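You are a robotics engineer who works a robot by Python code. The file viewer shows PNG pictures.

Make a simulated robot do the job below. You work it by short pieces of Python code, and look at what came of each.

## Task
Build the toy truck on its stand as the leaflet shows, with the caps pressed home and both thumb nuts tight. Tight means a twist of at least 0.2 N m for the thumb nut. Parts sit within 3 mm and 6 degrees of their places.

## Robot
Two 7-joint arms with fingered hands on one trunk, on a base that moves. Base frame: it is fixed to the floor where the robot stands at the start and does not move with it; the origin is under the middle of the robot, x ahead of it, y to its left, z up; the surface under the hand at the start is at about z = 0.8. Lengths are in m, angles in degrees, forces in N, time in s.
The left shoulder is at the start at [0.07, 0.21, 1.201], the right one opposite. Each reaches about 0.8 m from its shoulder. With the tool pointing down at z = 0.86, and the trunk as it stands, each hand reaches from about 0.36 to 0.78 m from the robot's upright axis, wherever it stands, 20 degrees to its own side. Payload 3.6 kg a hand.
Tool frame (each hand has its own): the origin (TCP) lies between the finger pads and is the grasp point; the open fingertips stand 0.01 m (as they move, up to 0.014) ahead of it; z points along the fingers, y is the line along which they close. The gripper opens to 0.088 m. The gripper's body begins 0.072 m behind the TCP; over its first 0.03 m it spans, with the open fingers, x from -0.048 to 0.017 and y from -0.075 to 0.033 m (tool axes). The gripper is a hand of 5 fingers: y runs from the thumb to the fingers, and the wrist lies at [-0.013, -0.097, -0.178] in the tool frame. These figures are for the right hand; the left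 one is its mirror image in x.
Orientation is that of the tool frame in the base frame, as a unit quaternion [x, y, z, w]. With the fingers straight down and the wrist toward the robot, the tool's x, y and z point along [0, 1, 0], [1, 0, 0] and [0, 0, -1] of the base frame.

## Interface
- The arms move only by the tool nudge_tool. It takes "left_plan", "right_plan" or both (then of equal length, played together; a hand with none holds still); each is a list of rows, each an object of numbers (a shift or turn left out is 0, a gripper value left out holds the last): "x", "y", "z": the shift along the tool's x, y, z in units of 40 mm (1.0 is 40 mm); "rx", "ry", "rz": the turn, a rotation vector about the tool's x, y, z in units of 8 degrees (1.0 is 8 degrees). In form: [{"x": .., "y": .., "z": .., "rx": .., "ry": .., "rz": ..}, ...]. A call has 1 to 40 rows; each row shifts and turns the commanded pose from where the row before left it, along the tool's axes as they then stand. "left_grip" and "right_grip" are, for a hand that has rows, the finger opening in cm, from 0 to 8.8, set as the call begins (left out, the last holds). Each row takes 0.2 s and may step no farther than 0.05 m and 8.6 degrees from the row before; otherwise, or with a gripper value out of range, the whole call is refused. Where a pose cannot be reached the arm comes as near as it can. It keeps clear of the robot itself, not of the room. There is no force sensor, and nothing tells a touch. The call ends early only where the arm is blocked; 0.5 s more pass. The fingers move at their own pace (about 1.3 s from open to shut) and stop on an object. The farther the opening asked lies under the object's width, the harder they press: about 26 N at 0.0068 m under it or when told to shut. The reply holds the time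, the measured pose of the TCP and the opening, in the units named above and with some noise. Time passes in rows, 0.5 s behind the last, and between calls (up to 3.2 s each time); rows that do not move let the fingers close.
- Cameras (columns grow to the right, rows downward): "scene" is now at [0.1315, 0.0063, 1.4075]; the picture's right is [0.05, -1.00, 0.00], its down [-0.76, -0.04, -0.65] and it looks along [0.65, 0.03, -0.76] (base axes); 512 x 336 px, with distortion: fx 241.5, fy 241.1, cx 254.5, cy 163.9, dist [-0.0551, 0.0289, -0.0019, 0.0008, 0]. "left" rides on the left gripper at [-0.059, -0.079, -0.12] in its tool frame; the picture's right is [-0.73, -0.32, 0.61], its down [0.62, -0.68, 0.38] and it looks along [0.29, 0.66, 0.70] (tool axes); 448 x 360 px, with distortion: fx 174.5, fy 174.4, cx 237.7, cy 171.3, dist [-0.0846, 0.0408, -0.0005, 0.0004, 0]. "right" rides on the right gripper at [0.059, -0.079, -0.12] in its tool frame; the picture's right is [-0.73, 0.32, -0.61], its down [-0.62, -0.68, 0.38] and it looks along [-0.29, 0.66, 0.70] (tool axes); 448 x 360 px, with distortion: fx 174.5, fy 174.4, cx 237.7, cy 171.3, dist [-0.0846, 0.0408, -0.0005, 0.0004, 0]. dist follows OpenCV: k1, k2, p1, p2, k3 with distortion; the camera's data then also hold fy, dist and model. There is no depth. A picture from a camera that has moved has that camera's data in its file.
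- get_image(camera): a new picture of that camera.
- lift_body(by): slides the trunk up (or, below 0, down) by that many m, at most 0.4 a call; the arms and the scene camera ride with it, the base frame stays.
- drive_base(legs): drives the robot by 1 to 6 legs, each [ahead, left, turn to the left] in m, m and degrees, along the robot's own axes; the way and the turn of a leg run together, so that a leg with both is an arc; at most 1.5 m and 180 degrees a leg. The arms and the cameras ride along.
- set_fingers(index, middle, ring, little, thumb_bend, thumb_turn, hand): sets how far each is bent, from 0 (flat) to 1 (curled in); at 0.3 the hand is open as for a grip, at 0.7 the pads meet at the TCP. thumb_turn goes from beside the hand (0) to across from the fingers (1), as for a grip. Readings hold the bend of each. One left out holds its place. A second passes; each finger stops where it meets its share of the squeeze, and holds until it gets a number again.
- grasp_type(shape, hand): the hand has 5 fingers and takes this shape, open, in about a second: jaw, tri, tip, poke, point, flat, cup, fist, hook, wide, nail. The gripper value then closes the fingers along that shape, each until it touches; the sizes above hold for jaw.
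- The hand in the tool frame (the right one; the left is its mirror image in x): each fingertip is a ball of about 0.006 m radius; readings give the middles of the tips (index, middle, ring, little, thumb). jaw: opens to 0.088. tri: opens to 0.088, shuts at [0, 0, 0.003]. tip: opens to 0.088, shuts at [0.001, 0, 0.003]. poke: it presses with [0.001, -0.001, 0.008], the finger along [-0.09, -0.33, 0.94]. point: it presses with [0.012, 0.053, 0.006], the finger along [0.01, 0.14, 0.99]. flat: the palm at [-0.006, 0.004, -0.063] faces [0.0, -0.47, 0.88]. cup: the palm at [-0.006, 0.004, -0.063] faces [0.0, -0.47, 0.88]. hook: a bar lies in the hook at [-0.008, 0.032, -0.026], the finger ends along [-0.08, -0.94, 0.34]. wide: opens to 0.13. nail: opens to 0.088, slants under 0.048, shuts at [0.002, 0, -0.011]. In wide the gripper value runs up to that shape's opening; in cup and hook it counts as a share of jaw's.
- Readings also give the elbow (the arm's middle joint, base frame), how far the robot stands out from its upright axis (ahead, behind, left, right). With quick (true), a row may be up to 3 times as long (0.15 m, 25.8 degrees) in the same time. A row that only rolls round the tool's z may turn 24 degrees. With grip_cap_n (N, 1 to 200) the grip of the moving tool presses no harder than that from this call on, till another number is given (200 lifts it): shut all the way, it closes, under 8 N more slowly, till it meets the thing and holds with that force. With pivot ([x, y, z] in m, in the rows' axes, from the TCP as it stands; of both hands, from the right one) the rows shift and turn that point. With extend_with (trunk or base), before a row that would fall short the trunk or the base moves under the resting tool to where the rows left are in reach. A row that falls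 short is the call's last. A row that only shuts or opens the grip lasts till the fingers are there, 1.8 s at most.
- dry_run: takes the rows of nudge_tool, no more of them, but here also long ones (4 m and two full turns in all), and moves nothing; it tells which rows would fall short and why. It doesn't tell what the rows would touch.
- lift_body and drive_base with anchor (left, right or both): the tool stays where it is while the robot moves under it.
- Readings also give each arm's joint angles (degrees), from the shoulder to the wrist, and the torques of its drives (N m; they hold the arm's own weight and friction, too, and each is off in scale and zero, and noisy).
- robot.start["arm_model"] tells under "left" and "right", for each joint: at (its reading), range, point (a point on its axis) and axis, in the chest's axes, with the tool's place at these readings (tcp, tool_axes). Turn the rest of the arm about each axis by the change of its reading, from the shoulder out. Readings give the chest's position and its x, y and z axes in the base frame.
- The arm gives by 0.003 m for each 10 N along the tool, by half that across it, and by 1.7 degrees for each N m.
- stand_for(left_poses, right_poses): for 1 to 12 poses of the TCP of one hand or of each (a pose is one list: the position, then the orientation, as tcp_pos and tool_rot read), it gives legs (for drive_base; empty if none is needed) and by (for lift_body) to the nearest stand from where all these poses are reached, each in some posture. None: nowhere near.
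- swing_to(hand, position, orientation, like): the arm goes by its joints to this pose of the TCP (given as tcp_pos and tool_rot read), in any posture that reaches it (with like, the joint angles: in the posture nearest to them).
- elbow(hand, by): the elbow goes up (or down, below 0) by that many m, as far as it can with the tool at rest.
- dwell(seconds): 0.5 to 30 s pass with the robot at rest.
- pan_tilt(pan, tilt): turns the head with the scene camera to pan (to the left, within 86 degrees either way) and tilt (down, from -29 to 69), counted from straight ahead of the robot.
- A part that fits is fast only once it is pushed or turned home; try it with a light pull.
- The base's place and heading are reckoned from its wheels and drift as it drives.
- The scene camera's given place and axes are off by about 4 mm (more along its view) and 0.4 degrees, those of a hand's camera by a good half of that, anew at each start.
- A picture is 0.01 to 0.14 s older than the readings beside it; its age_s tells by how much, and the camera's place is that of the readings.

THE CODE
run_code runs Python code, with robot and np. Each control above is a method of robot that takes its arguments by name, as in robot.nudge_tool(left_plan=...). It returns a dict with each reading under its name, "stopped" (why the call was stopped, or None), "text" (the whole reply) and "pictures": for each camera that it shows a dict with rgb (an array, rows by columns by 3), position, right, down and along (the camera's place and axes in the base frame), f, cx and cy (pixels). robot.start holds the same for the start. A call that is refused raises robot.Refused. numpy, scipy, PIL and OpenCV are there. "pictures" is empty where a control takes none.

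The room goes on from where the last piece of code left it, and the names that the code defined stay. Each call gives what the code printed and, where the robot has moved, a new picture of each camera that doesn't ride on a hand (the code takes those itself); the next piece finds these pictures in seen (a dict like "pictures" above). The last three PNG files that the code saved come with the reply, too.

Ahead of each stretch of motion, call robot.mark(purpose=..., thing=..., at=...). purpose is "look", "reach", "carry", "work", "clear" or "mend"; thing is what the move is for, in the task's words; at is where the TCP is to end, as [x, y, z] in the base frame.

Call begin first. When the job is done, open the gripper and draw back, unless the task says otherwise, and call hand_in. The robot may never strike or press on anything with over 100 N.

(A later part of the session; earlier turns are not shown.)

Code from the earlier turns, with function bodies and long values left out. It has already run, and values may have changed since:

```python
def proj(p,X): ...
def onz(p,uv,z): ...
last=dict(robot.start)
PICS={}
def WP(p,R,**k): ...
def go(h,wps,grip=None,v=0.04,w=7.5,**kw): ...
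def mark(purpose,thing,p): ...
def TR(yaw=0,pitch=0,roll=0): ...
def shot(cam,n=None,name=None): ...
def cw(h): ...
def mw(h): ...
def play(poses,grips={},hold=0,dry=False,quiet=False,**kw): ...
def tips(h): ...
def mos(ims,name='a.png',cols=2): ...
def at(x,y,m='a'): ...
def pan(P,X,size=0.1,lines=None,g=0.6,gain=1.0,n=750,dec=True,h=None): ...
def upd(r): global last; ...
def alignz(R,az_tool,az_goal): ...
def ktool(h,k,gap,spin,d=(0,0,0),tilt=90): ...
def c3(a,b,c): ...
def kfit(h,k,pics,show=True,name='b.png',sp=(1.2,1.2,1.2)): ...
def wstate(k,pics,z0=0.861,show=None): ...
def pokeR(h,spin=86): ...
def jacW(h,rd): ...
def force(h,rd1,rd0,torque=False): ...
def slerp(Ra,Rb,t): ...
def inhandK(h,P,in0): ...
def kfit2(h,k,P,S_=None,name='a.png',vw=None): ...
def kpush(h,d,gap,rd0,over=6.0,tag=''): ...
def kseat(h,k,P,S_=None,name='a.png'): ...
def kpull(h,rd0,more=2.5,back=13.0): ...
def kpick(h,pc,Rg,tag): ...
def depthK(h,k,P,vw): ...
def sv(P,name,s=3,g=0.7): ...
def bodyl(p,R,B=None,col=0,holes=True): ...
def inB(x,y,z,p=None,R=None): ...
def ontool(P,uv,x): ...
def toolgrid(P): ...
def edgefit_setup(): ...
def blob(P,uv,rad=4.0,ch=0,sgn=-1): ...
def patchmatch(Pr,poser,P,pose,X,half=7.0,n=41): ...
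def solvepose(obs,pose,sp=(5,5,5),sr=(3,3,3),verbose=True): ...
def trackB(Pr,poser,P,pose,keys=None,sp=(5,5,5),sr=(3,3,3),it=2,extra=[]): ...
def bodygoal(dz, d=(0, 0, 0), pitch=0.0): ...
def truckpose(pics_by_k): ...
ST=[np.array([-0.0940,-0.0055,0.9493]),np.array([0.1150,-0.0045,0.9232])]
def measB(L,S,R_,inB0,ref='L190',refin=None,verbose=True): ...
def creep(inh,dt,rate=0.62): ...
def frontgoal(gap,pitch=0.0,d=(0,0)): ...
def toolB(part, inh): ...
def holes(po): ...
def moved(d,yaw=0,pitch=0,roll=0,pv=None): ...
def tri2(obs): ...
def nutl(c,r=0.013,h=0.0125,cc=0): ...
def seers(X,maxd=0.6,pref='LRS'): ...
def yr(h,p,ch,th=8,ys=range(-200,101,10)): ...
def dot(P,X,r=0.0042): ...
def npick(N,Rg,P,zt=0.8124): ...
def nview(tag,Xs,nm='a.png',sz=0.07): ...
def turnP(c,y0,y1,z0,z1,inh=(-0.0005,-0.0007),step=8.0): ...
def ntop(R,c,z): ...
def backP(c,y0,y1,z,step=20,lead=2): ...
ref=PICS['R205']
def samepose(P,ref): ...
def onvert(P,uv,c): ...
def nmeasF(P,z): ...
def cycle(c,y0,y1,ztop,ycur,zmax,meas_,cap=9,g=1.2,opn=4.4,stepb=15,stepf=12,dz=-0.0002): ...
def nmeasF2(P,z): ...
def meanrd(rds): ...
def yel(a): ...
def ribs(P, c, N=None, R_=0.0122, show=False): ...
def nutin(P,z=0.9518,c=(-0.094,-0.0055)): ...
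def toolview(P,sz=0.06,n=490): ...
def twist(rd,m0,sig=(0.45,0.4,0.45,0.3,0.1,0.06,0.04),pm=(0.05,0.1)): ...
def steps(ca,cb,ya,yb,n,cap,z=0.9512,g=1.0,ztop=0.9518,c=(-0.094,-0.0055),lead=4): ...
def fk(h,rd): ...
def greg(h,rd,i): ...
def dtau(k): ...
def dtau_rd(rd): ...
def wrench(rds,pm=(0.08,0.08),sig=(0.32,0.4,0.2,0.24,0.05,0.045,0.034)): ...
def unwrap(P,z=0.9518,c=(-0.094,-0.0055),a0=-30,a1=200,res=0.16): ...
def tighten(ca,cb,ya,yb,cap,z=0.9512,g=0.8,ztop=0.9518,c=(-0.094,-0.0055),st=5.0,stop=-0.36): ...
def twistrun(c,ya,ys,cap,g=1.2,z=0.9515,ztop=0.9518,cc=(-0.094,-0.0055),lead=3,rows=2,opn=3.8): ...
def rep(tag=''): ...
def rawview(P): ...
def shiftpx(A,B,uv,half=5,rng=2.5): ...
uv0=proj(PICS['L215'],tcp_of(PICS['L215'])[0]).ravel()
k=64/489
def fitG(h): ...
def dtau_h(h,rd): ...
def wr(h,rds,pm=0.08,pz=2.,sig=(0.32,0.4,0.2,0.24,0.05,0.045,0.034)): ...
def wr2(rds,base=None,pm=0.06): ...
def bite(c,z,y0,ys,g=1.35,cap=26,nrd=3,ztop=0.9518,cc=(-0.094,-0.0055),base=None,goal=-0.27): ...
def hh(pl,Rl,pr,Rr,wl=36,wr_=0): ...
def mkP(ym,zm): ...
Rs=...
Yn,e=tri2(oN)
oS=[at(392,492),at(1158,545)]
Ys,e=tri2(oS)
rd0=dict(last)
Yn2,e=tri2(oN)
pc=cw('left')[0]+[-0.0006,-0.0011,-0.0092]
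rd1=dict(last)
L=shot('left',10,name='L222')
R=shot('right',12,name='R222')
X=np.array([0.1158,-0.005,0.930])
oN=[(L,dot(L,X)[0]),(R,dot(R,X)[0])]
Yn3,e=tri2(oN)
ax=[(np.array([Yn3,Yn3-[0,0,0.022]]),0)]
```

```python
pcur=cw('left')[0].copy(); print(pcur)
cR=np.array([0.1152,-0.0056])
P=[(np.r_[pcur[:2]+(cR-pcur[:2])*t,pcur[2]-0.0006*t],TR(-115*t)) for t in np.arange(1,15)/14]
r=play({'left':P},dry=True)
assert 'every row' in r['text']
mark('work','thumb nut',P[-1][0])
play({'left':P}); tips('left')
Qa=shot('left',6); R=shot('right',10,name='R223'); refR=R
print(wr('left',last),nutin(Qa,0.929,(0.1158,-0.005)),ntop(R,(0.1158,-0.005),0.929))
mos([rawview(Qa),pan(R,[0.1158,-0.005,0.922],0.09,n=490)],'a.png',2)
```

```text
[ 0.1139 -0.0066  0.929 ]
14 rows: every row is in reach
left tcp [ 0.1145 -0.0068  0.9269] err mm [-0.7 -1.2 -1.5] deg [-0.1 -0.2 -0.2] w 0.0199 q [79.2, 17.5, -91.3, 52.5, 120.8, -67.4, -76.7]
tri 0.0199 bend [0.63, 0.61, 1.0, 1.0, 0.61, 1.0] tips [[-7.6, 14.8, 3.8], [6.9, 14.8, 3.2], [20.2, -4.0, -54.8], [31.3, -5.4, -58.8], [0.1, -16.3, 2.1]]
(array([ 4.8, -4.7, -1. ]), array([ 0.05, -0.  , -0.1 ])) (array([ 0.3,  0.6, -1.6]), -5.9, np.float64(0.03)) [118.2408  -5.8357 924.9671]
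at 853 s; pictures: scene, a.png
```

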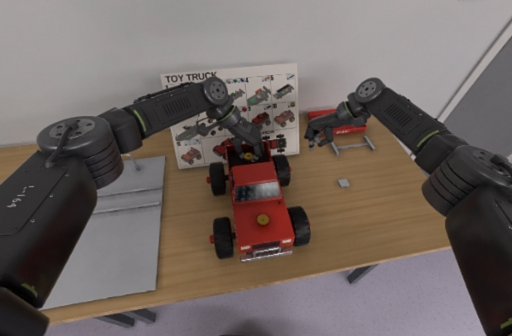

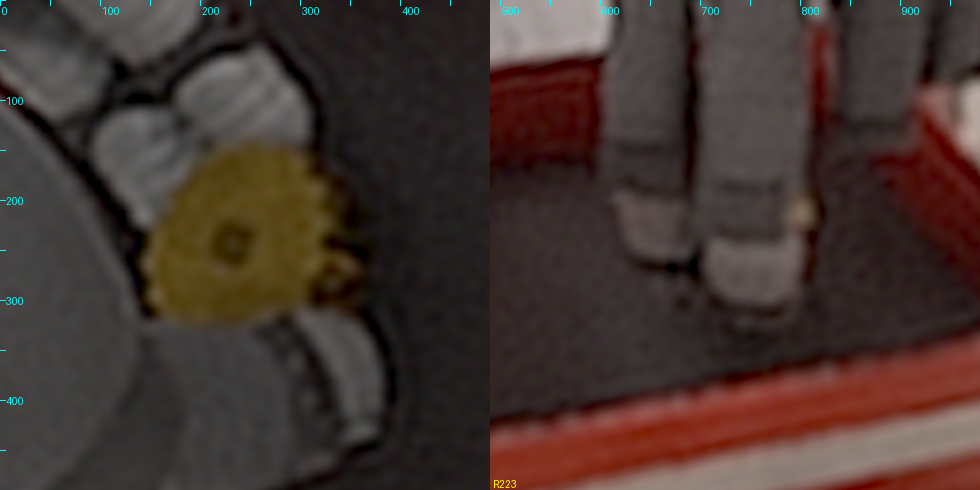

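```python
mark('look','thumb nut',[0.114,-0.004,0.922])
Rr=TR(-115); pz=cw('left')[0]+[-0.0012,0.0014,0]; A2=Qa
for dz in (0.004,0.007,0.0095):
    play({'left':[(pz-[0,0,dz-0.0015],Rr),(pz-[0,0,dz],Rr)]},quiet=True); r1=dict(last); r2=upd(robot.dwell(seconds=0.5)); Q=shot('left',4)
    F=wr('left',[r1,r2])[0]
    sh=[(nm,shiftpx(A2,Q,uv0-32+np.array(xy)*k,hf).tolist()) for nm,xy,hf in (('thumb',(345,370),6),('index',(255,85),5),('hole',(232,243),4),('nut rim',(315,235),5))]
    print(dz,F,round(mw('left')[0][2]*1000,1),last['left_grip_width'],sh)
    if abs(sh[2][1][0])>1.6 or F[2]<-17: break
mos([rawview(A2),rawview(Q)],'a.png',2)
```

```text
0.004 [ 4.  -4.7 -7.8] 926.7 0.0206 [('thumb', [-1.58, 0.35]), ('index', [-0.01, 0.06]), ('hole', [-1.53, -0.01]), ('nut rim', [-1.89, 0.61])]
0.007 [ 2.6 -3.5 -7.9] 923.4 0.0204 [('thumb', [-3.77, 1.01]), ('index', [0.79, -0.56]), ('hole', [0.04, -0.14]), ('nut rim', [-3.97, -0.49])]
0.0095 [ 0.1 -3.8 -9. ] 923.1 0.0203 [('thumb', [-3.13, 0.5]), ('index', [1.23, -0.49]), ('hole', [-0.08, -0.01]), ('nut rim', [-3.33, -0.31])]
at 857 s; pictures: scene, a.png
```

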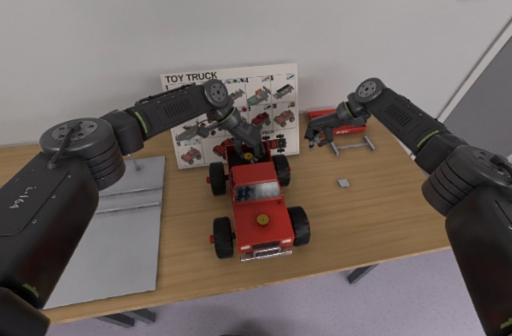

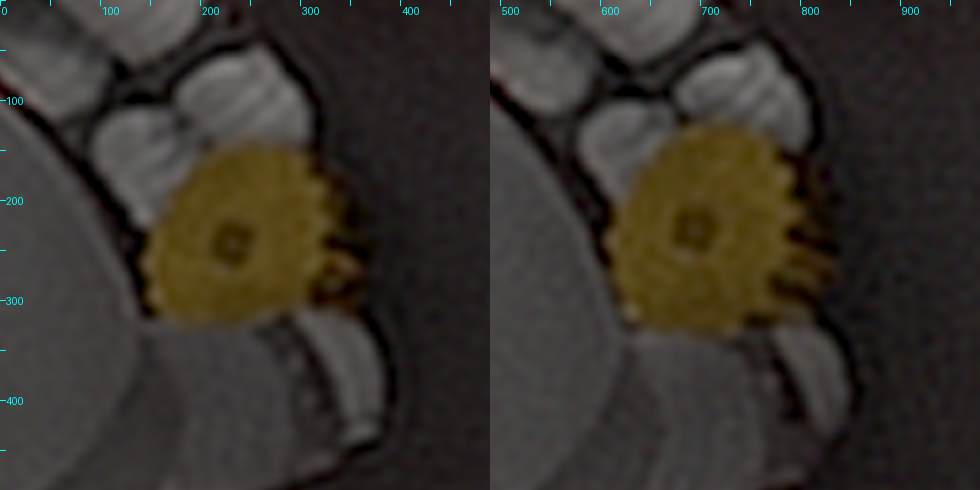

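```python
mark('work','thumb nut',[0.1147,-0.0045,0.928])
p,Rr=cw('left'); zR=0.9288
cRa=np.array([0.1147,-0.0045]); cRb=np.array([0.1140,-0.0040])
def arc(ca,cb,ya,yb,z,step):
    # pure-roll rows about the mean centre
    n=int(np.ceil(abs(yb-ya)/step)); c=np.r_[(np.array(ca)+np.array(cb))/2,z]
    return [(c,TR(ya+(yb-ya)*t)) for t in np.arange(1,n+1)/n]
c=np.r_[(cRa+cRb)/2,zR]
P=[(p*0.6+c*0.4,Rr),(p*0.2+c*0.8,Rr),(c,Rr)]+arc(cRa,cRb,-115,22,zR,14)
r=play({'left':P},dry=True); assert 'every row' in r['text']
play({'left':P},{'left':3.3}); tips('left')
L=shot('left',10,name='L224'); R=shot('right',12,name='R224'); refR=R
cRn=(0.1160,-0.0055)
print(wr('left',last),nutin(L,0.929,cRn),ntop(R,cRn,0.929))
mos([pan(L,[0.116,-0.005,0.925],0.1),pan(R,[0.125,-0.005,0.93],0.12)],'a.png',2)
```

```text
13 rows: every row is in reach
left tcp [ 0.1144 -0.0073  0.9273] err mm [ 0.  -3.  -1.5] deg [ 0.1 -0.  -0.7] w 0.033 q [96.1, 8.2, -119.5, 81.8, 63.9, -76.6, 117.8]
tri 0.033 bend [0.56, 0.55, 0.95, 0.96, 0.55, 1.0] tips [[-8.2, 21.3, 2.9], [7.2, 22.0, 3.5], [21.1, -5.8, -46.4], [30.0, -7.0, -51.6], [0.1, -22.9, 2.5]]
(array([-0.3,  0.4, -0.2]), array([ 0.02,  0.02, -0.02])) (array([ 0.2,  1. , -1.2]), 6.2, np.float64(0.13)) [116.7811  -5.7554 930.4813]
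at 860 s; pictures: scene, a.png
```

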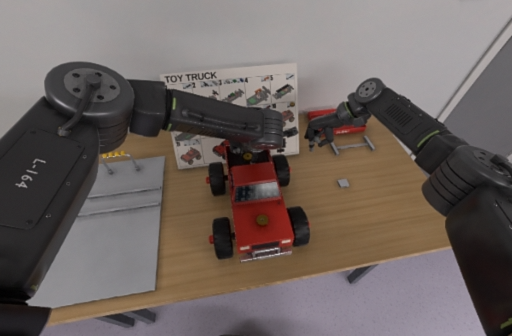

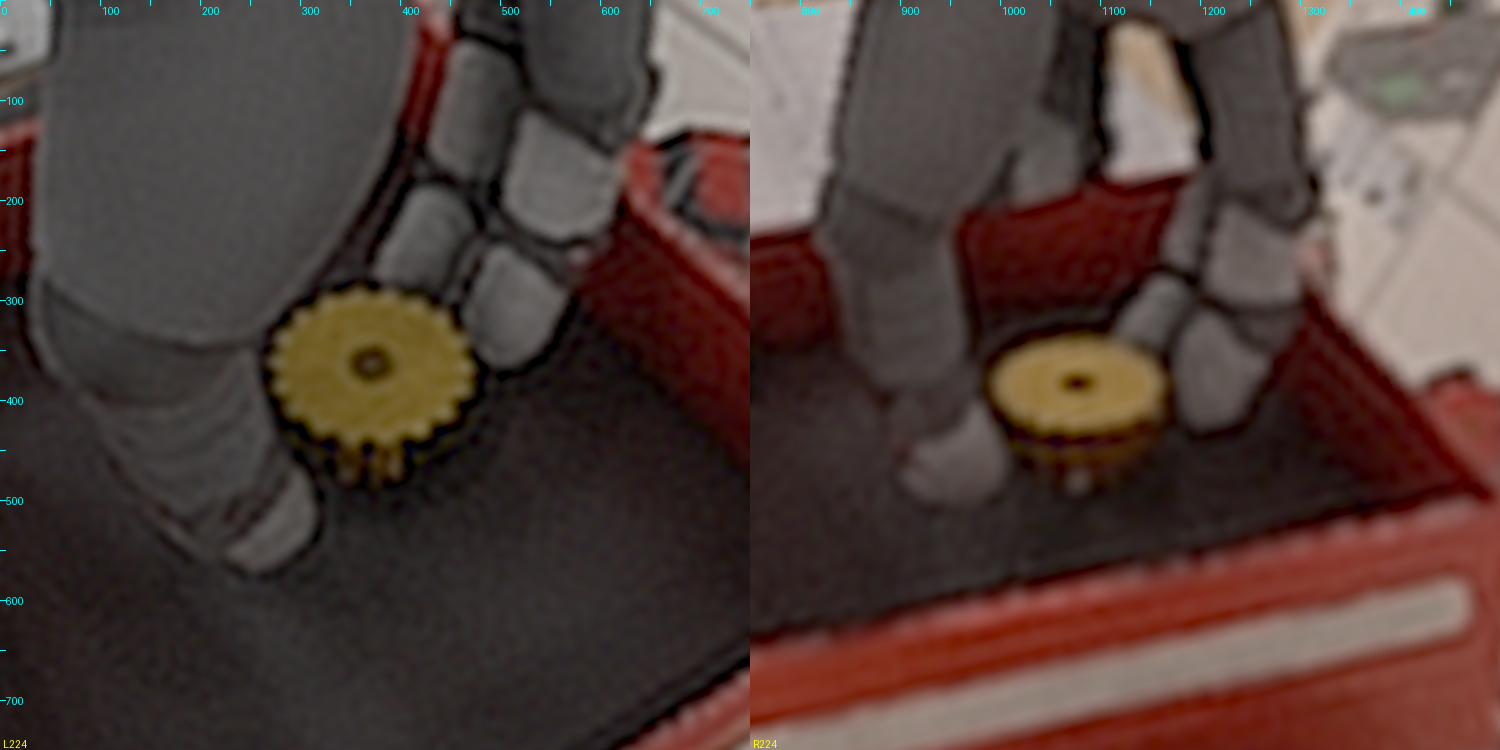

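```python
c=np.array([0.1146,-0.0040,0.9288])
def rows(c,ya,yb,step,lead=0):
    n=int(np.ceil(abs(yb-ya)/step)); return [(c,TR(ya))]*lead+[(c,TR(ya+(yb-ya)*t)) for t in np.arange(1,n+1)/n]
mark('work','thumb nut',c)
play({'left':rows(c,22,-113,12,3)},{'left':1.2},grip_cap_n=9); tips('left'); ra=dict(last); Q=shot('left',4); print(wr('left',ra),nutin(Q,0.929,cRn))
play({'left':[(c,TR(-113))]*2},{'left':3.3},quiet=True); rb=dict(last); Q=shot('left',6); print(wr('left',rb),nutin(Q,0.929,cRn),dtau_rd(rb).round(2),force('left',ra,rb))
play({'left':rows(c,-113,22,15)},quiet=True)
L=shot('left',8,name='L225'); R=shot('right',12,name='R225')
print(nutin(L,0.929,cRn),ntop(samepose(R,refR),cRn,0.930))
```

```text
left tcp [ 0.1136 -0.007   0.9283] err mm [-1.  -3.  -0.5] deg [-0.3  0.1 -0.4] w 0.0203 q [79.3, 18.4, -92.7, 54.1, 121.8, -65.2, -75.1]
tri 0.0203 bend [0.62, 0.62, 1.0, 1.0, 0.6, 1.0] tips [[-7.7, 14.8, 3.2], [8.0, 15.5, 2.8], [20.2, -3.4, -55.4], [30.7, -5.5, -59.5], [0.1, -16.6, 2.3]]
(array([-1.1, -1.1, -0.5]), array([-0.02,  0.  , -0.01])) (array([ 0.5,  0.2, -1.1]), -8.8, np.float64(0.1))
(array([-0.2, -0.2, -0.7]), array([-0.01, -0.  ,  0.03])) (array([ 0.6, -0.3, -0.4]), -7.2, np.float64(0.11)) [-0.31  0.07 -0.27  0.13  0.    0.    0.02] (array([-1.02, -1.05, -0.04]), array([-0.17,  0.07,  0.28, -0.03, -0.  , -0.01, -0.03]))
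(array([ 1.2,  0.7, -0.7]), -6.8, np.float64(0.12)) [116.4493  -5.6462 929.9346]
at 868 s; pictures: scene
```

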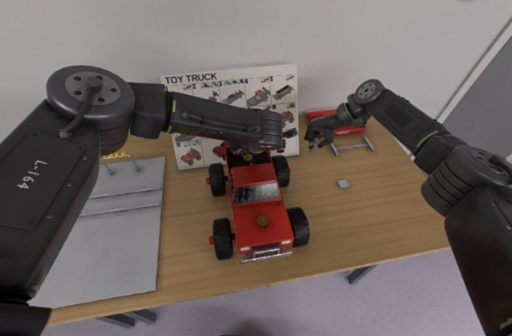

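```python
RL=[(-6.8,929.93)]; tot=248
def rcycle(z,ztop):
    c=np.array([0.1146,-0.0039,z]); mark('work','thumb nut',c)
    play({'left':rows(c,22,-113,12,3)},{'left':1.2},grip_cap_n=9,quiet=True); w=wr('left',last); wd=last['left_grip_width']; th=last['left_fingertips'][4][0]
    play({'left':rows(c,-113,22,15,2)},{'left':3.3},quiet=True)
    L=shot('left',6); R=shot('right',10); ni=nutin(L,ztop,cRn); T=ntop(samepose(R,refR),cRn,ztop+0.001)
    d=(ni[1]-RL[-1][0]+133+10)%20-10; RL.append((ni[1],T[2]))
    print(last['t'],ni,'dphase',round(d,1),T.round(2),w,wd,th); return d,T[2],L,R
for i in range(8):
    ztop=0.929-(tot-115)/360*0.001
    d,zz,L,R=rcycle(min(0.9288,ztop-0.0003),ztop-0.0004); tot+=133
    if abs(d)>3.5 or RL[-2][1]-zz<0.12: break
print(tot); PICS['L226']=L; PICS['R226']=R
mos([pan(L,[0.116,-0.005,0.925],0.07),pan(R,[0.116,-0.005,0.925],0.09)],'a.png',2)
```

```text
876.7 (array([1.3, 2.6, 0.1]), 1.1, np.float64(0.12)) dphase 0.9 [116.69  -5.72 929.62] (array([ 0.1, -0.8, -0.4]), array([ 0.01, -0.03,  0.03])) 0.0196 0.001
884.7 (array([-0. ,  1.3, -1.2]), -9.1, np.float64(0.1)) dphase 2.8 [116.82  -5.77 929.16] (array([ 1.4, -3.8, -0.8]), array([ 0.  ,  0.02, -0.08])) 0.0184 0.0
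892.6 (array([ 0.7,  1.2, -0.3]), 0.7, np.float64(0.14)) dphase 2.8 [116.8   -5.76 928.81] (array([-1.4, -0.3,  0.2]), array([ 0.05, -0.01,  0.  ])) 0.0176 -0.0009
900.5 (array([ 0.5,  1.7, -0.6]), -9.3, np.float64(0.13)) dphase 3.0 [116.79  -5.76 928.43] (array([-1. , -1.1, -0.4]), array([ 0.06, -0.02,  0.04])) 0.0188 -0.0005
908.8 (array([ 0.9,  2.5, -0.2]), 1.6, np.float64(0.12)) dphase 3.9 [116.7   -5.73 927.91] (array([-0.5, -3.7,  0.1]), array([ 0.02, -0.03,  0.02])) 0.0211 -0.0012
913
at 909 s; pictures: scene, a.png
```

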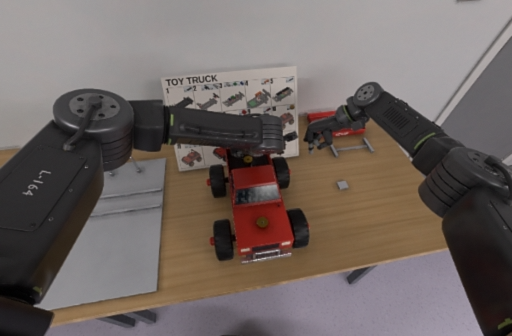

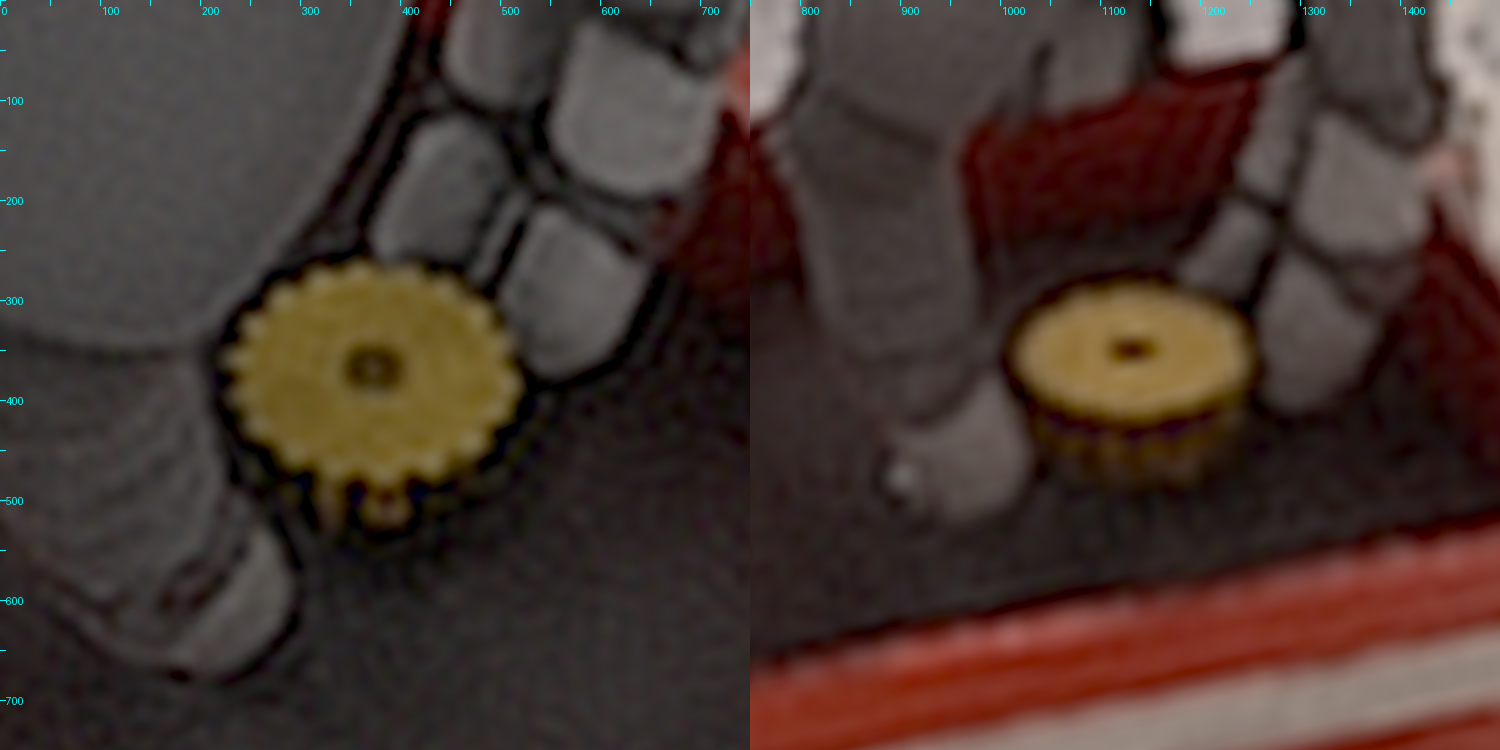

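```python
tot=900
for i in range(4):
    ztop=0.929-(tot-115)/360*0.001
    d,zz,L,R=rcycle(ztop-0.0006,ztop-0.0004); tot+=130
    if abs(d-2.8)>3.0 or RL[-2][1]-zz<0.15: break
print(tot); PICS['L227']=L; PICS['R227']=R
mos([pan(L,[0.116,-0.005,0.925],0.07),pan(R,[0.116,-0.005,0.925],0.09)],'a.png',2)
```

```text
916.9 (array([-0.2,  1.8, -0.8]), -8.7, np.float64(0.13)) dphase 2.7 [116.82  -5.77 927.54] (array([-0.8, -2.9, -0.3]), array([-0.01,  0.03, -0.08])) 0.0205 -0.0011
924.9 (array([ 1.2,  1.8, -0.3]), 3.1, np.float64(0.12)) dphase 4.8 [116.63  -5.71 927.41] (array([-2.1, -1.3, -0.6]), array([ 0.02,  0.01, -0.09])) 0.019 -0.0002
1160
at 925 s; pictures: scene, a.png
```

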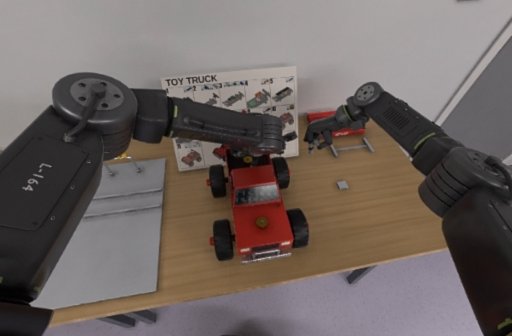

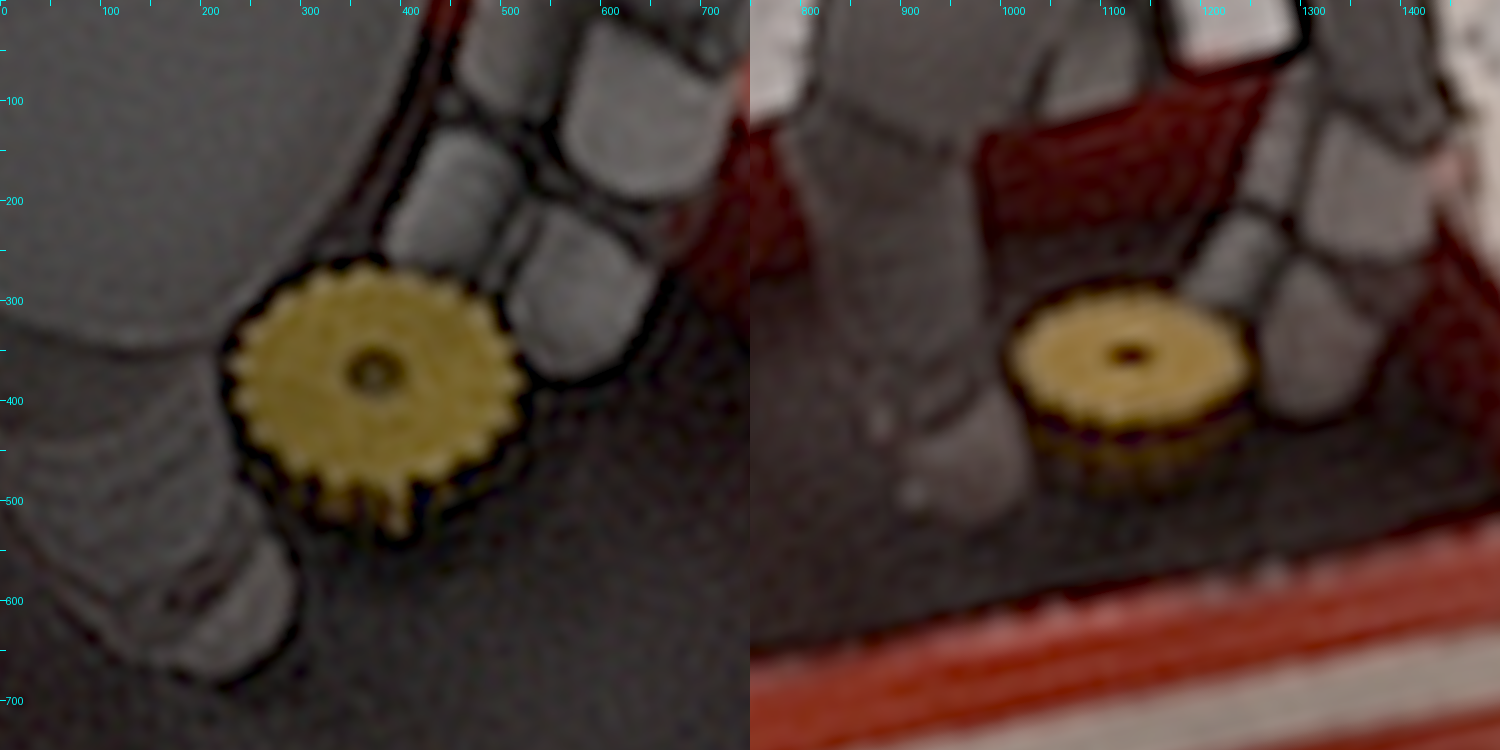

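```python
for i in range(3):
    ztop=0.929-(tot-115)/360*0.001
    d,zz,L,R=rcycle(ztop-0.0008,ztop-0.0004); tot+=130
    if abs(d-3.2)>3.0 or RL[-3][1]-zz<0.4: break
print(tot); PICS['L228']=L; PICS['R228']=R
mos([pan(L,[0.116,-0.005,0.925],0.07),pan(R,[0.116,-0.005,0.925],0.09)],'a.png',2)
```

```text
932.9 (array([ 0.8,  3.1, -0.5]), -8.2, np.float64(0.13)) dphase 1.7 [116.68  -5.72 926.97] (array([-0.8, -3.2, -0.6]), array([ 0.02,  0.01, -0.06])) 0.0174 0.0001
941.0 (array([ 1. ,  2.6, -0.1]), 3.0, np.float64(0.13)) dphase 4.2 [116.9   -5.79 926.79] (array([-0. , -1.1, -1.1]), array([0.02, 0.01, 0.01])) 0.0182 -0.0008
949.1 (array([ 0.9,  2.8, -0.4]), -6.6, np.float64(0.14)) dphase 3.4 [116.77  -5.75 926.83] (array([ 1.8, -3.9, -1.3]), array([-0.01,  0.02, -0.17])) 0.0184 -0.0016
1550
at 949 s; pictures: scene, a.png
```

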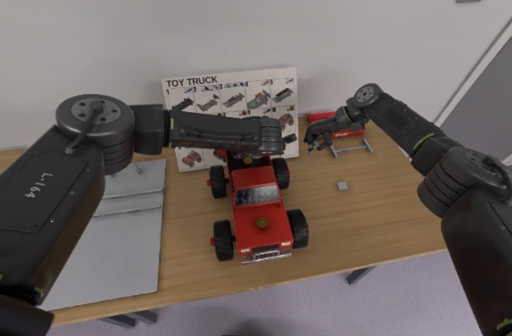

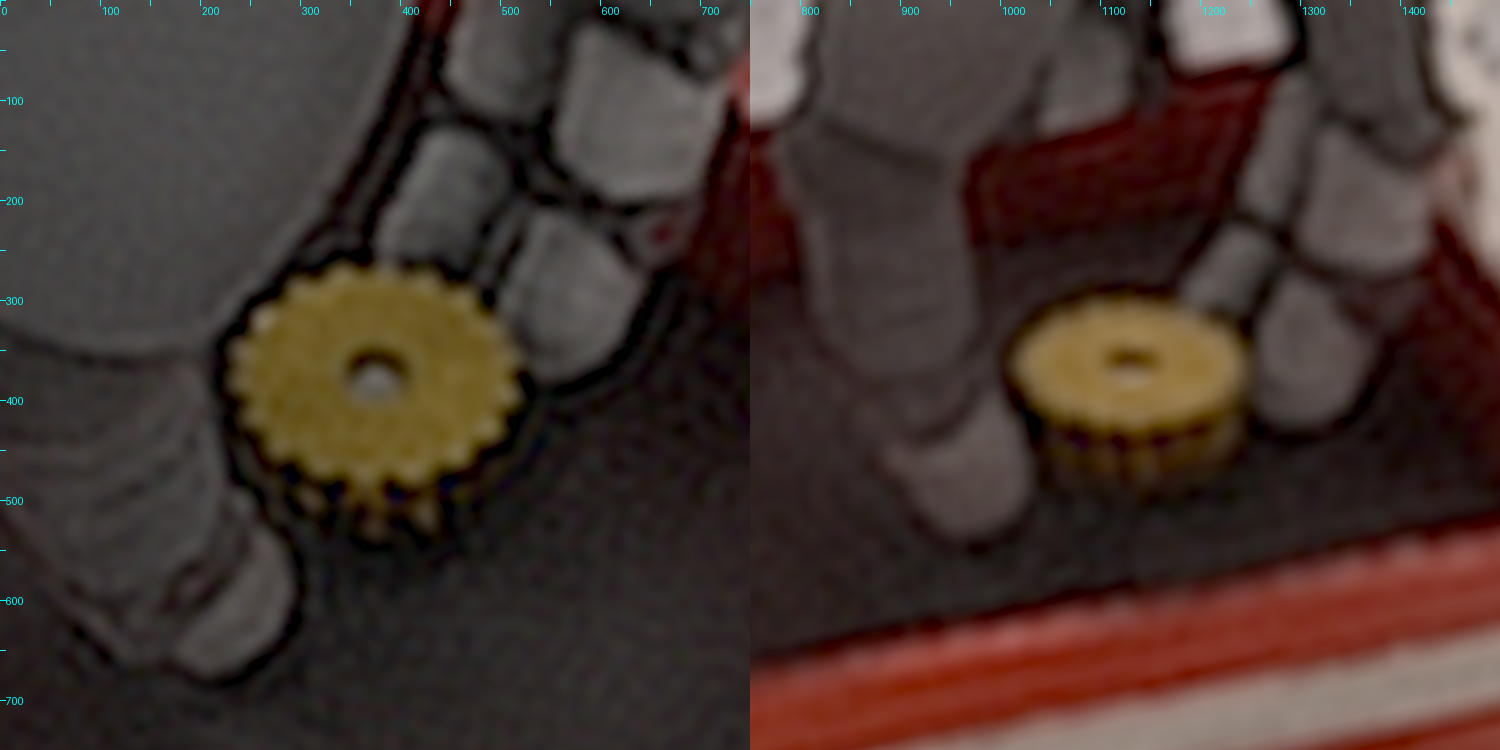

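```python
def rimz(P,ref_,c,z):
    Q=samepose(P,ref_); rb=ribs(Q,[c[0],c[1],z],18); X=rb[3]/1000; return onvert(Q,proj(Q,X).ravel(),c).round(2),rb[4],rb[5]
for k_,a_ in (('R224',115),('R225',248),('R226',900),('R227',1160),('R228',1550)):
    print(k_,a_,rimz(PICS[k_],refR,cRn,0.930-a_/360*0.001))
for k_,a_ in (('R205',170),('R214',1600),('R215',1600),('R217',1600)):
    print(k_,a_,rimz(PICS[k_],ref,ST[0][:2],0.956-a_/360*0.001))
```

```text
R224 115 (array([116.97,  -5.82, 930.51]), np.float64(13.28), 240)
R225 248 (array([116.49,  -5.66, 929.89]), np.float64(13.03), 234)
R226 900 (array([117.08,  -5.86, 927.53]), np.float64(13.12), 240)
R227 1160 (array([116.55,  -5.68, 927.29]), np.float64(13.02), 235)
R228 1550 (array([116.97,  -5.82, 926.16]), np.float64(13.22), 240)
R205 170 (array([-94.8 ,  -5.47, 955.45]), np.float64(12.39), 240)
R214 1600 (array([-94.93,  -5.47, 951.99]), np.float64(12.28), 228)
R215 1600 (array([-94.74,  -5.48, 952.08]), np.float64(12.24), 219)
R217 1600 (array([-95.05,  -5.47, 952.34]), np.float64(12.33), 219)
at 949 s; pictures: none, as the robot has not moved
```

```python
def stepread(p,y0,y1,nrd,ztop,cc,base,lead=0,g=None,cap=None,rowdeg=6):
    n=max(1,int(round(abs(y1-y0)/rowdeg))); P=[(p,TR(y0))]*lead+[(p,TR(y0+(y1-y0)*t)) for t in np.arange(1,n+1)/n]
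    play({'left':P},{'left':g},quiet=True,**({} if cap is None else {'grip_cap_n':cap}))
    rr=[dict(last)]+[upd(robot.dwell(seconds=0.5)) for k_ in range(nrd-1)]
    Q=shot('left',3); w=wr2(rr[1:] if nrd>1 else rr,base); Rt=TR(y1); Fx=float(w[0]@Rt[:,0]); Fy=float(w[0]@Rt[:,1]); ni=nutin(Q,ztop,cc)
    print(last['t'],y1,ni[0],'ph',ni[1],ni[2],'T',w[1][2],'+-',w[2],[float(wr2(r,base)[1][2]) for r in rr],'Fxyz',round(Fx,1),round(Fy,1),w[0][2],'w',last['left_grip_width'],(np.array(last['left_fingertips'])[[0,1,4]]*1000).round(1).tolist())
    return Q,rr,w,Fx,ni
zT=0.9256
rb_=[upd(robot.dwell(seconds=0.5)) for i in range(4)]; BASER=np.mean([dtau_rd(r) for r in rb_],0); print(BASER.round(3))
pR_=np.array([0.1153,-0.0030,0.9245]); mark('work','thumb nut',pR_)
SR=[]; y=22
for i,y2 in enumerate((10,-2,-14)):
    SR.append(stepread(pR_,y,y2,4,zT,cRn,BASER,lead=3 if i==0 else 0,g=1.2 if i==0 else None,cap=12 if i==0 else None)); y=y2
    if abs(SR[-1][3])>5: break
```

```text
[-0.157 -0.142 -0.012  0.018  0.038  0.011 -0.006]
954.2 10 [ 0.  -0.  -1.7] ph -6.4 0.12 T -0.064 +- 0.038 [-0.129, -0.056, -0.05, -0.112] Fxyz -1.7 -0.2 0.2 w 0.0181 [[-7.7, 15.2, 2.7], [7.9, 13.6, 3.4], [-2.3, -15.3, 1.5]]
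956.8 -2 [ 1.1  0.2 -1.6] ph 6.3 0.13 T -0.139 +- 0.037 [-0.217, -0.12, -0.134, -0.183] Fxyz -0.7 0.1 0.6 w 0.0183 [[-8.5, 13.6, 3.0], [7.9, 13.6, 3.4], [-1.1, -16.2, 2.0]]
959.2 -14 [-3.1 -0.3 -2.4] ph 6.4 0.13 T -0.063 +- 0.037 [-0.124, -0.049, -0.069, -0.016] Fxyz -4.9 -1.7 0.7 w 0.0174 [[-5.9, 15.7, 3.9], [6.9, 12.6, 2.2], [2.6, -14.9, 2.3]]
at 959 s; pictures: scene
```

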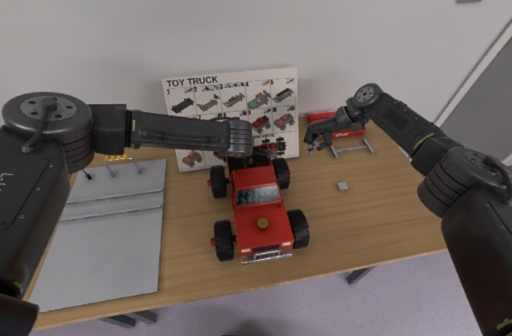

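```python
mark('work','thumb nut',pR_)
play({'left':[(pR_,TR(-14))]*2+[(pR_,TR(y)) for y in (-6,2,8)]},{'left':3.2})
Q=shot('left',10,name='L229'); print(nutin(Q,zT,cRn)); R=shot('right',10,name='R229'); print(rimz(R,refR,cRn,0.926))
```

```text
left tcp [ 0.1142 -0.0059  0.9229] err mm [-1.1 -2.9 -1.6] deg [-0.1  0.1 -0.5] w 0.0339 q [88.7, 14.8, -112.0, 85.7, 51.5, -73.5, 105.7]
(array([-0.9,  0.7, -2.8]), 6.4, np.float64(0.13))
(array([116.63,  -5.71, 926.13]), np.float64(13.12), 240)
at 962 s; pictures: scene
```

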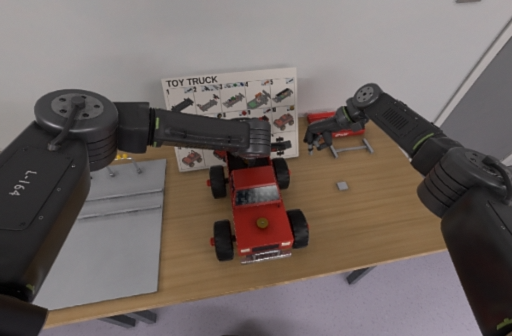

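```python
pR2=np.array([0.1157,-0.0040,0.9252]); mark('work','thumb nut',pR2)
play({'left':[(pR2,TR(8))]*3},{'left':1.0},grip_cap_n=9,quiet=True)
SR2=[]; y=8; pp=pR2.copy()
for i,y2 in enumerate((-6,-12,-18,-24,-30,-36)):
    o=stepread(pp,y,y2,3,zT,cRn,BASER,cap=22 if i==0 else None); y=y2; SR2.append(o)
    if abs(o[3])>6 or abs(last['left_fingertips'][4][0])>0.0055 or o[4][0][0]<-2.6 or o[4][0][0]>3.5 or o[2][1][2]<-0.3: break
mos([rawview(o[0]) for o in SR2],'a.png',3)
```

```text
965.1 -6 [ 0.4 -0.  -2.2] ph 6.4 0.05 T -0.076 +- 0.041 [-0.169, -0.091, -0.074] Fxyz -1.2 0.7 0.5 w 0.0173 [[-7.5, 15.4, 3.6], [6.7, 13.0, 2.7], [-2.9, -14.9, 1.8]]
966.9 -12 [ 0.4  0.6 -1.6] ph 1.0 0.1 T -0.184 +- 0.041 [-0.258, -0.183, -0.184] Fxyz -2.4 1.7 0.6 w 0.0163 [[-10.1, 14.4, 3.1], [6.7, 13.0, 2.7], [0.1, -14.7, 1.9]]
968.6 -18 [ 0.7  0.2 -2. ] ph -2.5 0.09 T -0.195 +- 0.041 [-0.23, -0.176, -0.205] Fxyz -2.5 2.5 0.6 w 0.0161 [[-10.1, 14.4, 3.1], [7.3, 13.9, 2.5], [0.1, -14.7, 1.9]]
970.2 -24 [ 0.8  0.2 -1.3] ph -2.4 0.15 T -0.196 +- 0.04 [-0.258, -0.179, -0.203] Fxyz -2.7 4.5 2.0 w 0.0155 [[-10.1, 14.4, 3.1], [7.3, 13.9, 2.5], [-0.7, -14.9, 1.5]]
972.0 -30 [ 1.5 -0.2 -1.3] ph -4.8 0.08 T -0.154 +- 0.041 [-0.239, -0.14, -0.178] Fxyz 1.3 1.3 1.4 w 0.0156 [[-6.6, 14.3, 3.0], [7.0, 14.2, 3.6], [-0.3, -16.4, 2.0]]
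974.0 -36 [ 2.   0.5 -1.1] ph 8.4 0.06 T -0.2 +- 0.041 [-0.198, -0.21, -0.186] Fxyz 2.7 0.9 1.4 w 0.016 [[-8.0, 14.1, 2.8], [6.6, 15.6, 2.1], [-1.1, -14.9, 1.7]]
at 974 s; pictures: scene, a.png
```

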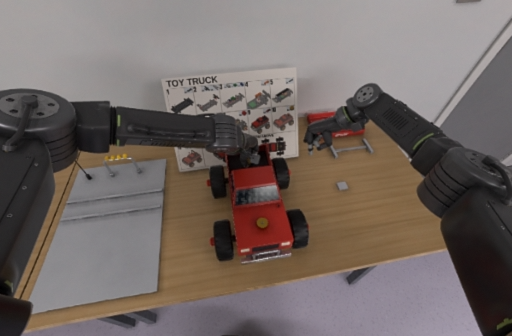

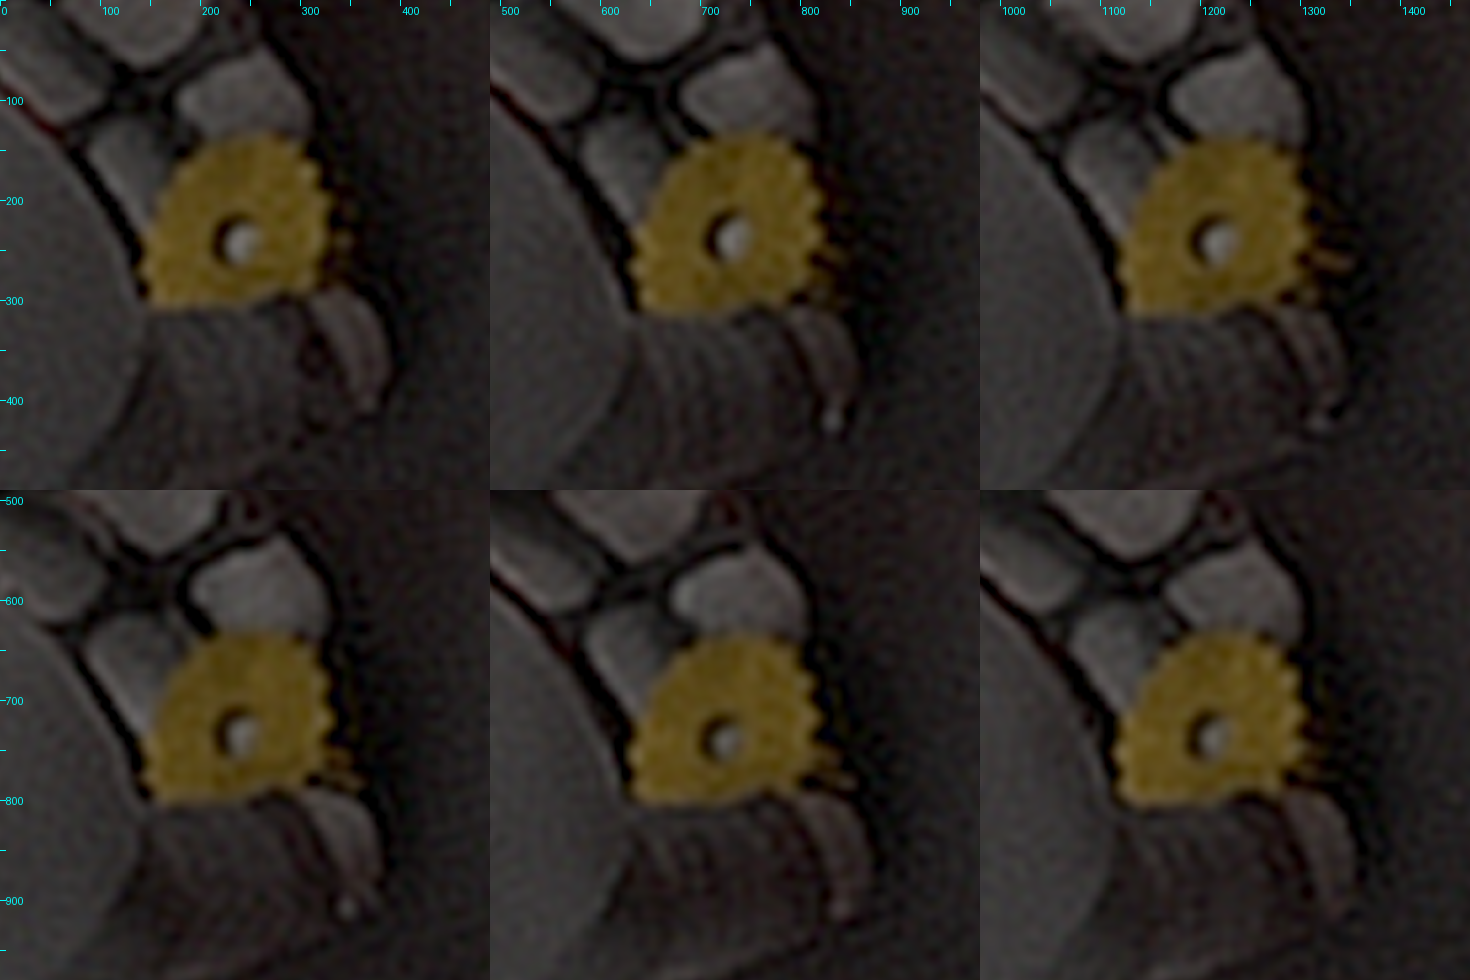

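```python
def tight_run(pp,y,ys,ztop,cc,base,cap=None,Fx=0,nrd=3,goal=-0.27,out=None):
    out=[] if out is None else out; pp=pp.copy()
    for i,y2 in enumerate(ys):
        pp=pp+TR(y)[:,0]*float(np.clip((-1.5-Fx)*-0.00028,-0.0012,0.0012))*(1 if i or Fx else 0)
        o=stepread(pp,y,y2,nrd,ztop,cc,base,cap=cap if i==0 else None); y=y2; out.append(o); Fx=o[3]
        if abs(Fx)>6 or abs(last['left_fingertips'][4][0])>0.0055 or o[4][0][0]<-2.6 or o[4][0][0]>3.8 or o[2][1][2]<goal: break
    return out,pp,y
print(TR(-36)[:,0])
# Fx>0: the hand pushes the nut toward +x, so draw the hand toward -x to unload; test the sign on the first step
SR3=[]; o=stepread(pp+TR(-36)[:,0]*0.0006,-36,-42,3,zT,cRn,BASER,cap=26); SR3.append(o); pp=pp+TR(-36)[:,0]*0.0006
```

```text
[0.5878 0.809  0.    ]
975.7 -42 [ 1.7  0.  -1.6] ph 3.7 0.09 T -0.227 +- 0.042 [-0.27, -0.206, -0.244] Fxyz 3.7 3.2 1.2 w 0.0159 [[-7.9, 12.4, 2.7], [6.6, 15.6, 2.1], [-1.1, -14.9, 1.7]]
at 976 s; pictures: scene
```

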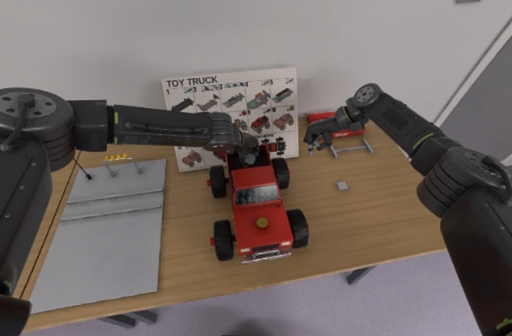

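```python
y=-42
for y2 in (-48,-54,-60,-66):
    o=stepread(pp,y,y2,3,zT,cRn,BASER); y=y2; SR3.append(o)
    if abs(o[3])>6.5 or abs(last['left_fingertips'][4][0])>0.0055 or o[4][0][0]<-2.6 or o[4][0][0]>3.8 or o[2][1][2]<-0.28: break
mos([rawview(o[0]) for o in SR3],'a.png',3)
```

```text
977.7 -48 [-0.5 -5.8  1.9] ph -0.9 0.05 T -0.081 +- 0.045 [-0.017, -0.069, -0.063] Fxyz -2.4 -11.1 -2.7 w 0.0071 [[-7.2, 11.4, 4.0], [7.1, 10.7, 4.3], [3.6, 10.1, -5.4]]
979.6 -54 [-1.8 -6.3  1.8] ph 0.6 0.12 T 0.001 +- 0.047 [-0.062, 0.002, -0.005] Fxyz -4.6 -10.3 -6.7 w 0.0075 [[-6.8, 10.7, 4.1], [7.1, 10.7, 4.3], [4.2, 7.4, -5.8]]
981.5 -60 [-2.8 -7.   3.1] ph 0.9 0.11 T 0.035 +- 0.05 [0.032, 0.047, 0.014] Fxyz -5.9 -8.5 -6.7 w 0.0076 [[-6.8, 10.7, 4.1], [7.1, 10.7, 4.3], [4.4, 6.0, -4.5]]
at 982 s; pictures: scene, a.png
```

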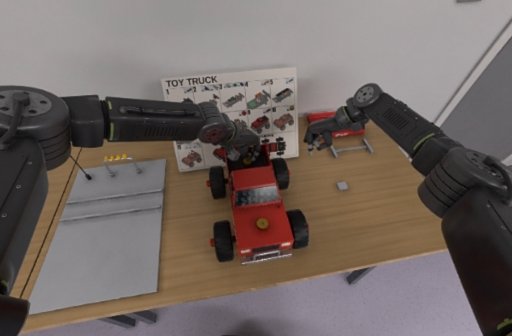

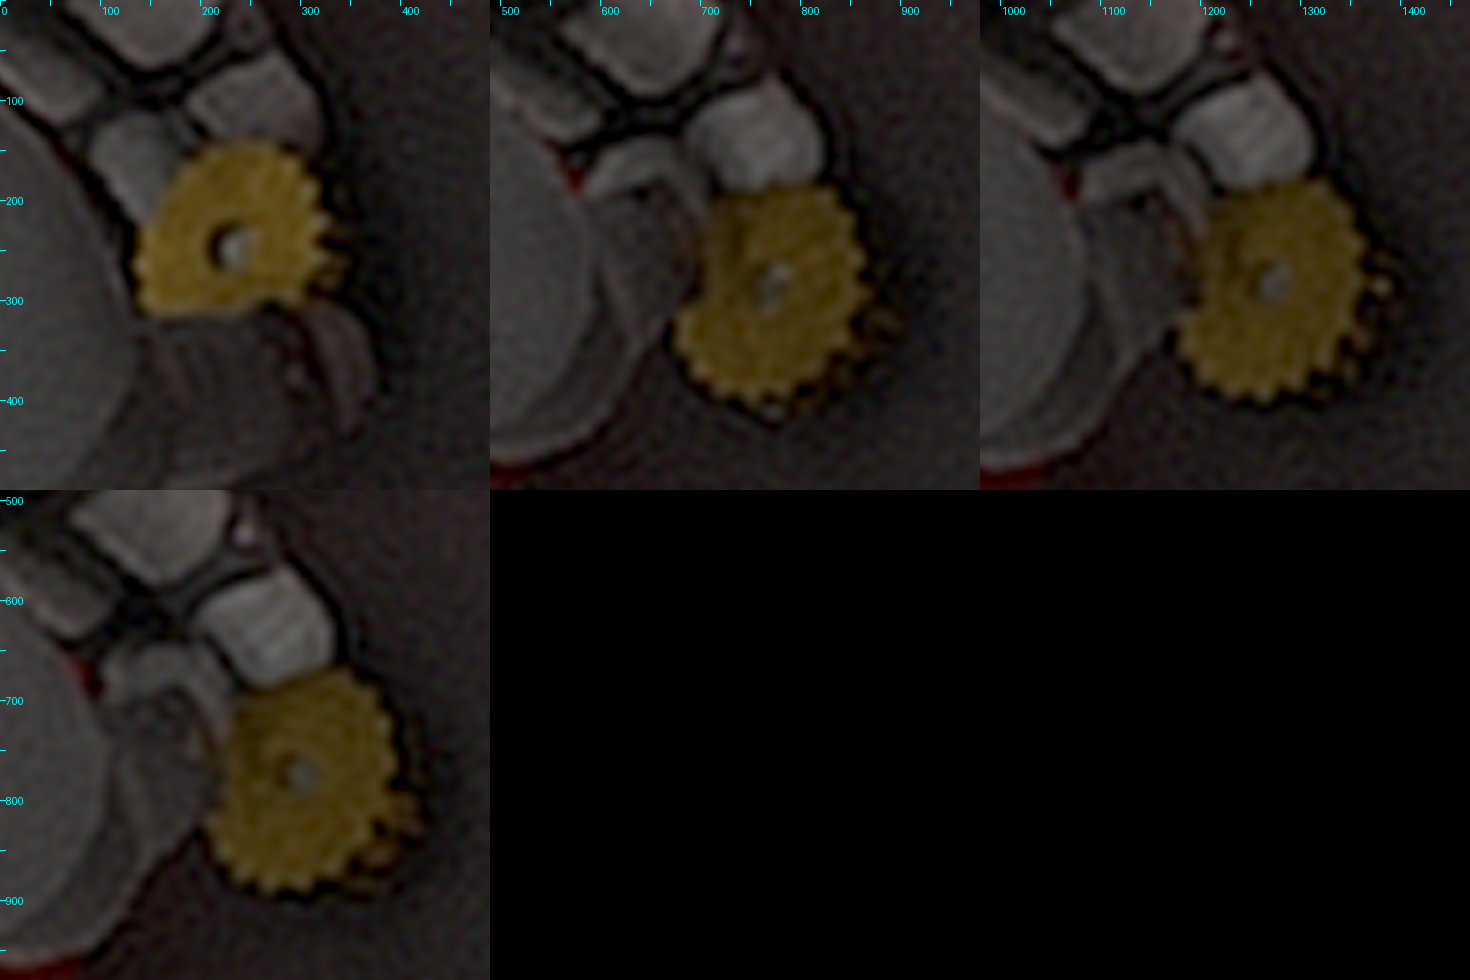

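```python
mark('mend','thumb nut',pR2)
p,Rr=cw('left'); pq=np.array([0.1157,-0.0040,0.9240])
play({'left':[(p+[0,0,0.002],Rr),(p+[0,0,0.004],Rr),(p+[0,0,0.004],Rr),(p+[0,0,0.004],Rr)]+[(pq+[0,0,dz],TR(y)) for y,dz in ((-52,0.004),(-44,0.003),(-36,0.002),(-28,0.001),(-20,0),(-12,0),(-4,0))]},{'left':3.3}); tips('left')
Q=shot('left',10,name='L230'); print(nutin(Q,zT,cRn)); R=shot('right',10,name='R230'); print(rimz(R,refR,cRn,0.926))
mos([pan(samepose(PICS[k_],refR),[0.07,-0.04,0.91],0.26) for k_ in ('R229','R230')],'a.png',2)
```

```text
left tcp [ 0.1148 -0.007   0.9242] err mm [-0.9 -3.   0.2] deg [-0.2 -0.1 -0.5] w 0.0328 q [89.5, 18.1, -112.9, 89.0, 49.1, -65.7, 97.2]
tri 0.0328 bend [0.55, 0.56, 0.95, 0.96, 0.56, 1.0] tips [[-6.3, 23.1, 3.1], [7.7, 20.6, 2.3], [20.4, -5.2, -46.8], [29.6, -7.0, -51.7], [0.1, -23.6, 2.6]]
(array([ 2.4,  1.8, -1.6]), 0.4, np.float64(0.14))
(array([116.16,  -5.55, 927.05]), np.float64(13.01), 229)
at 984 s; pictures: scene, a.png
```

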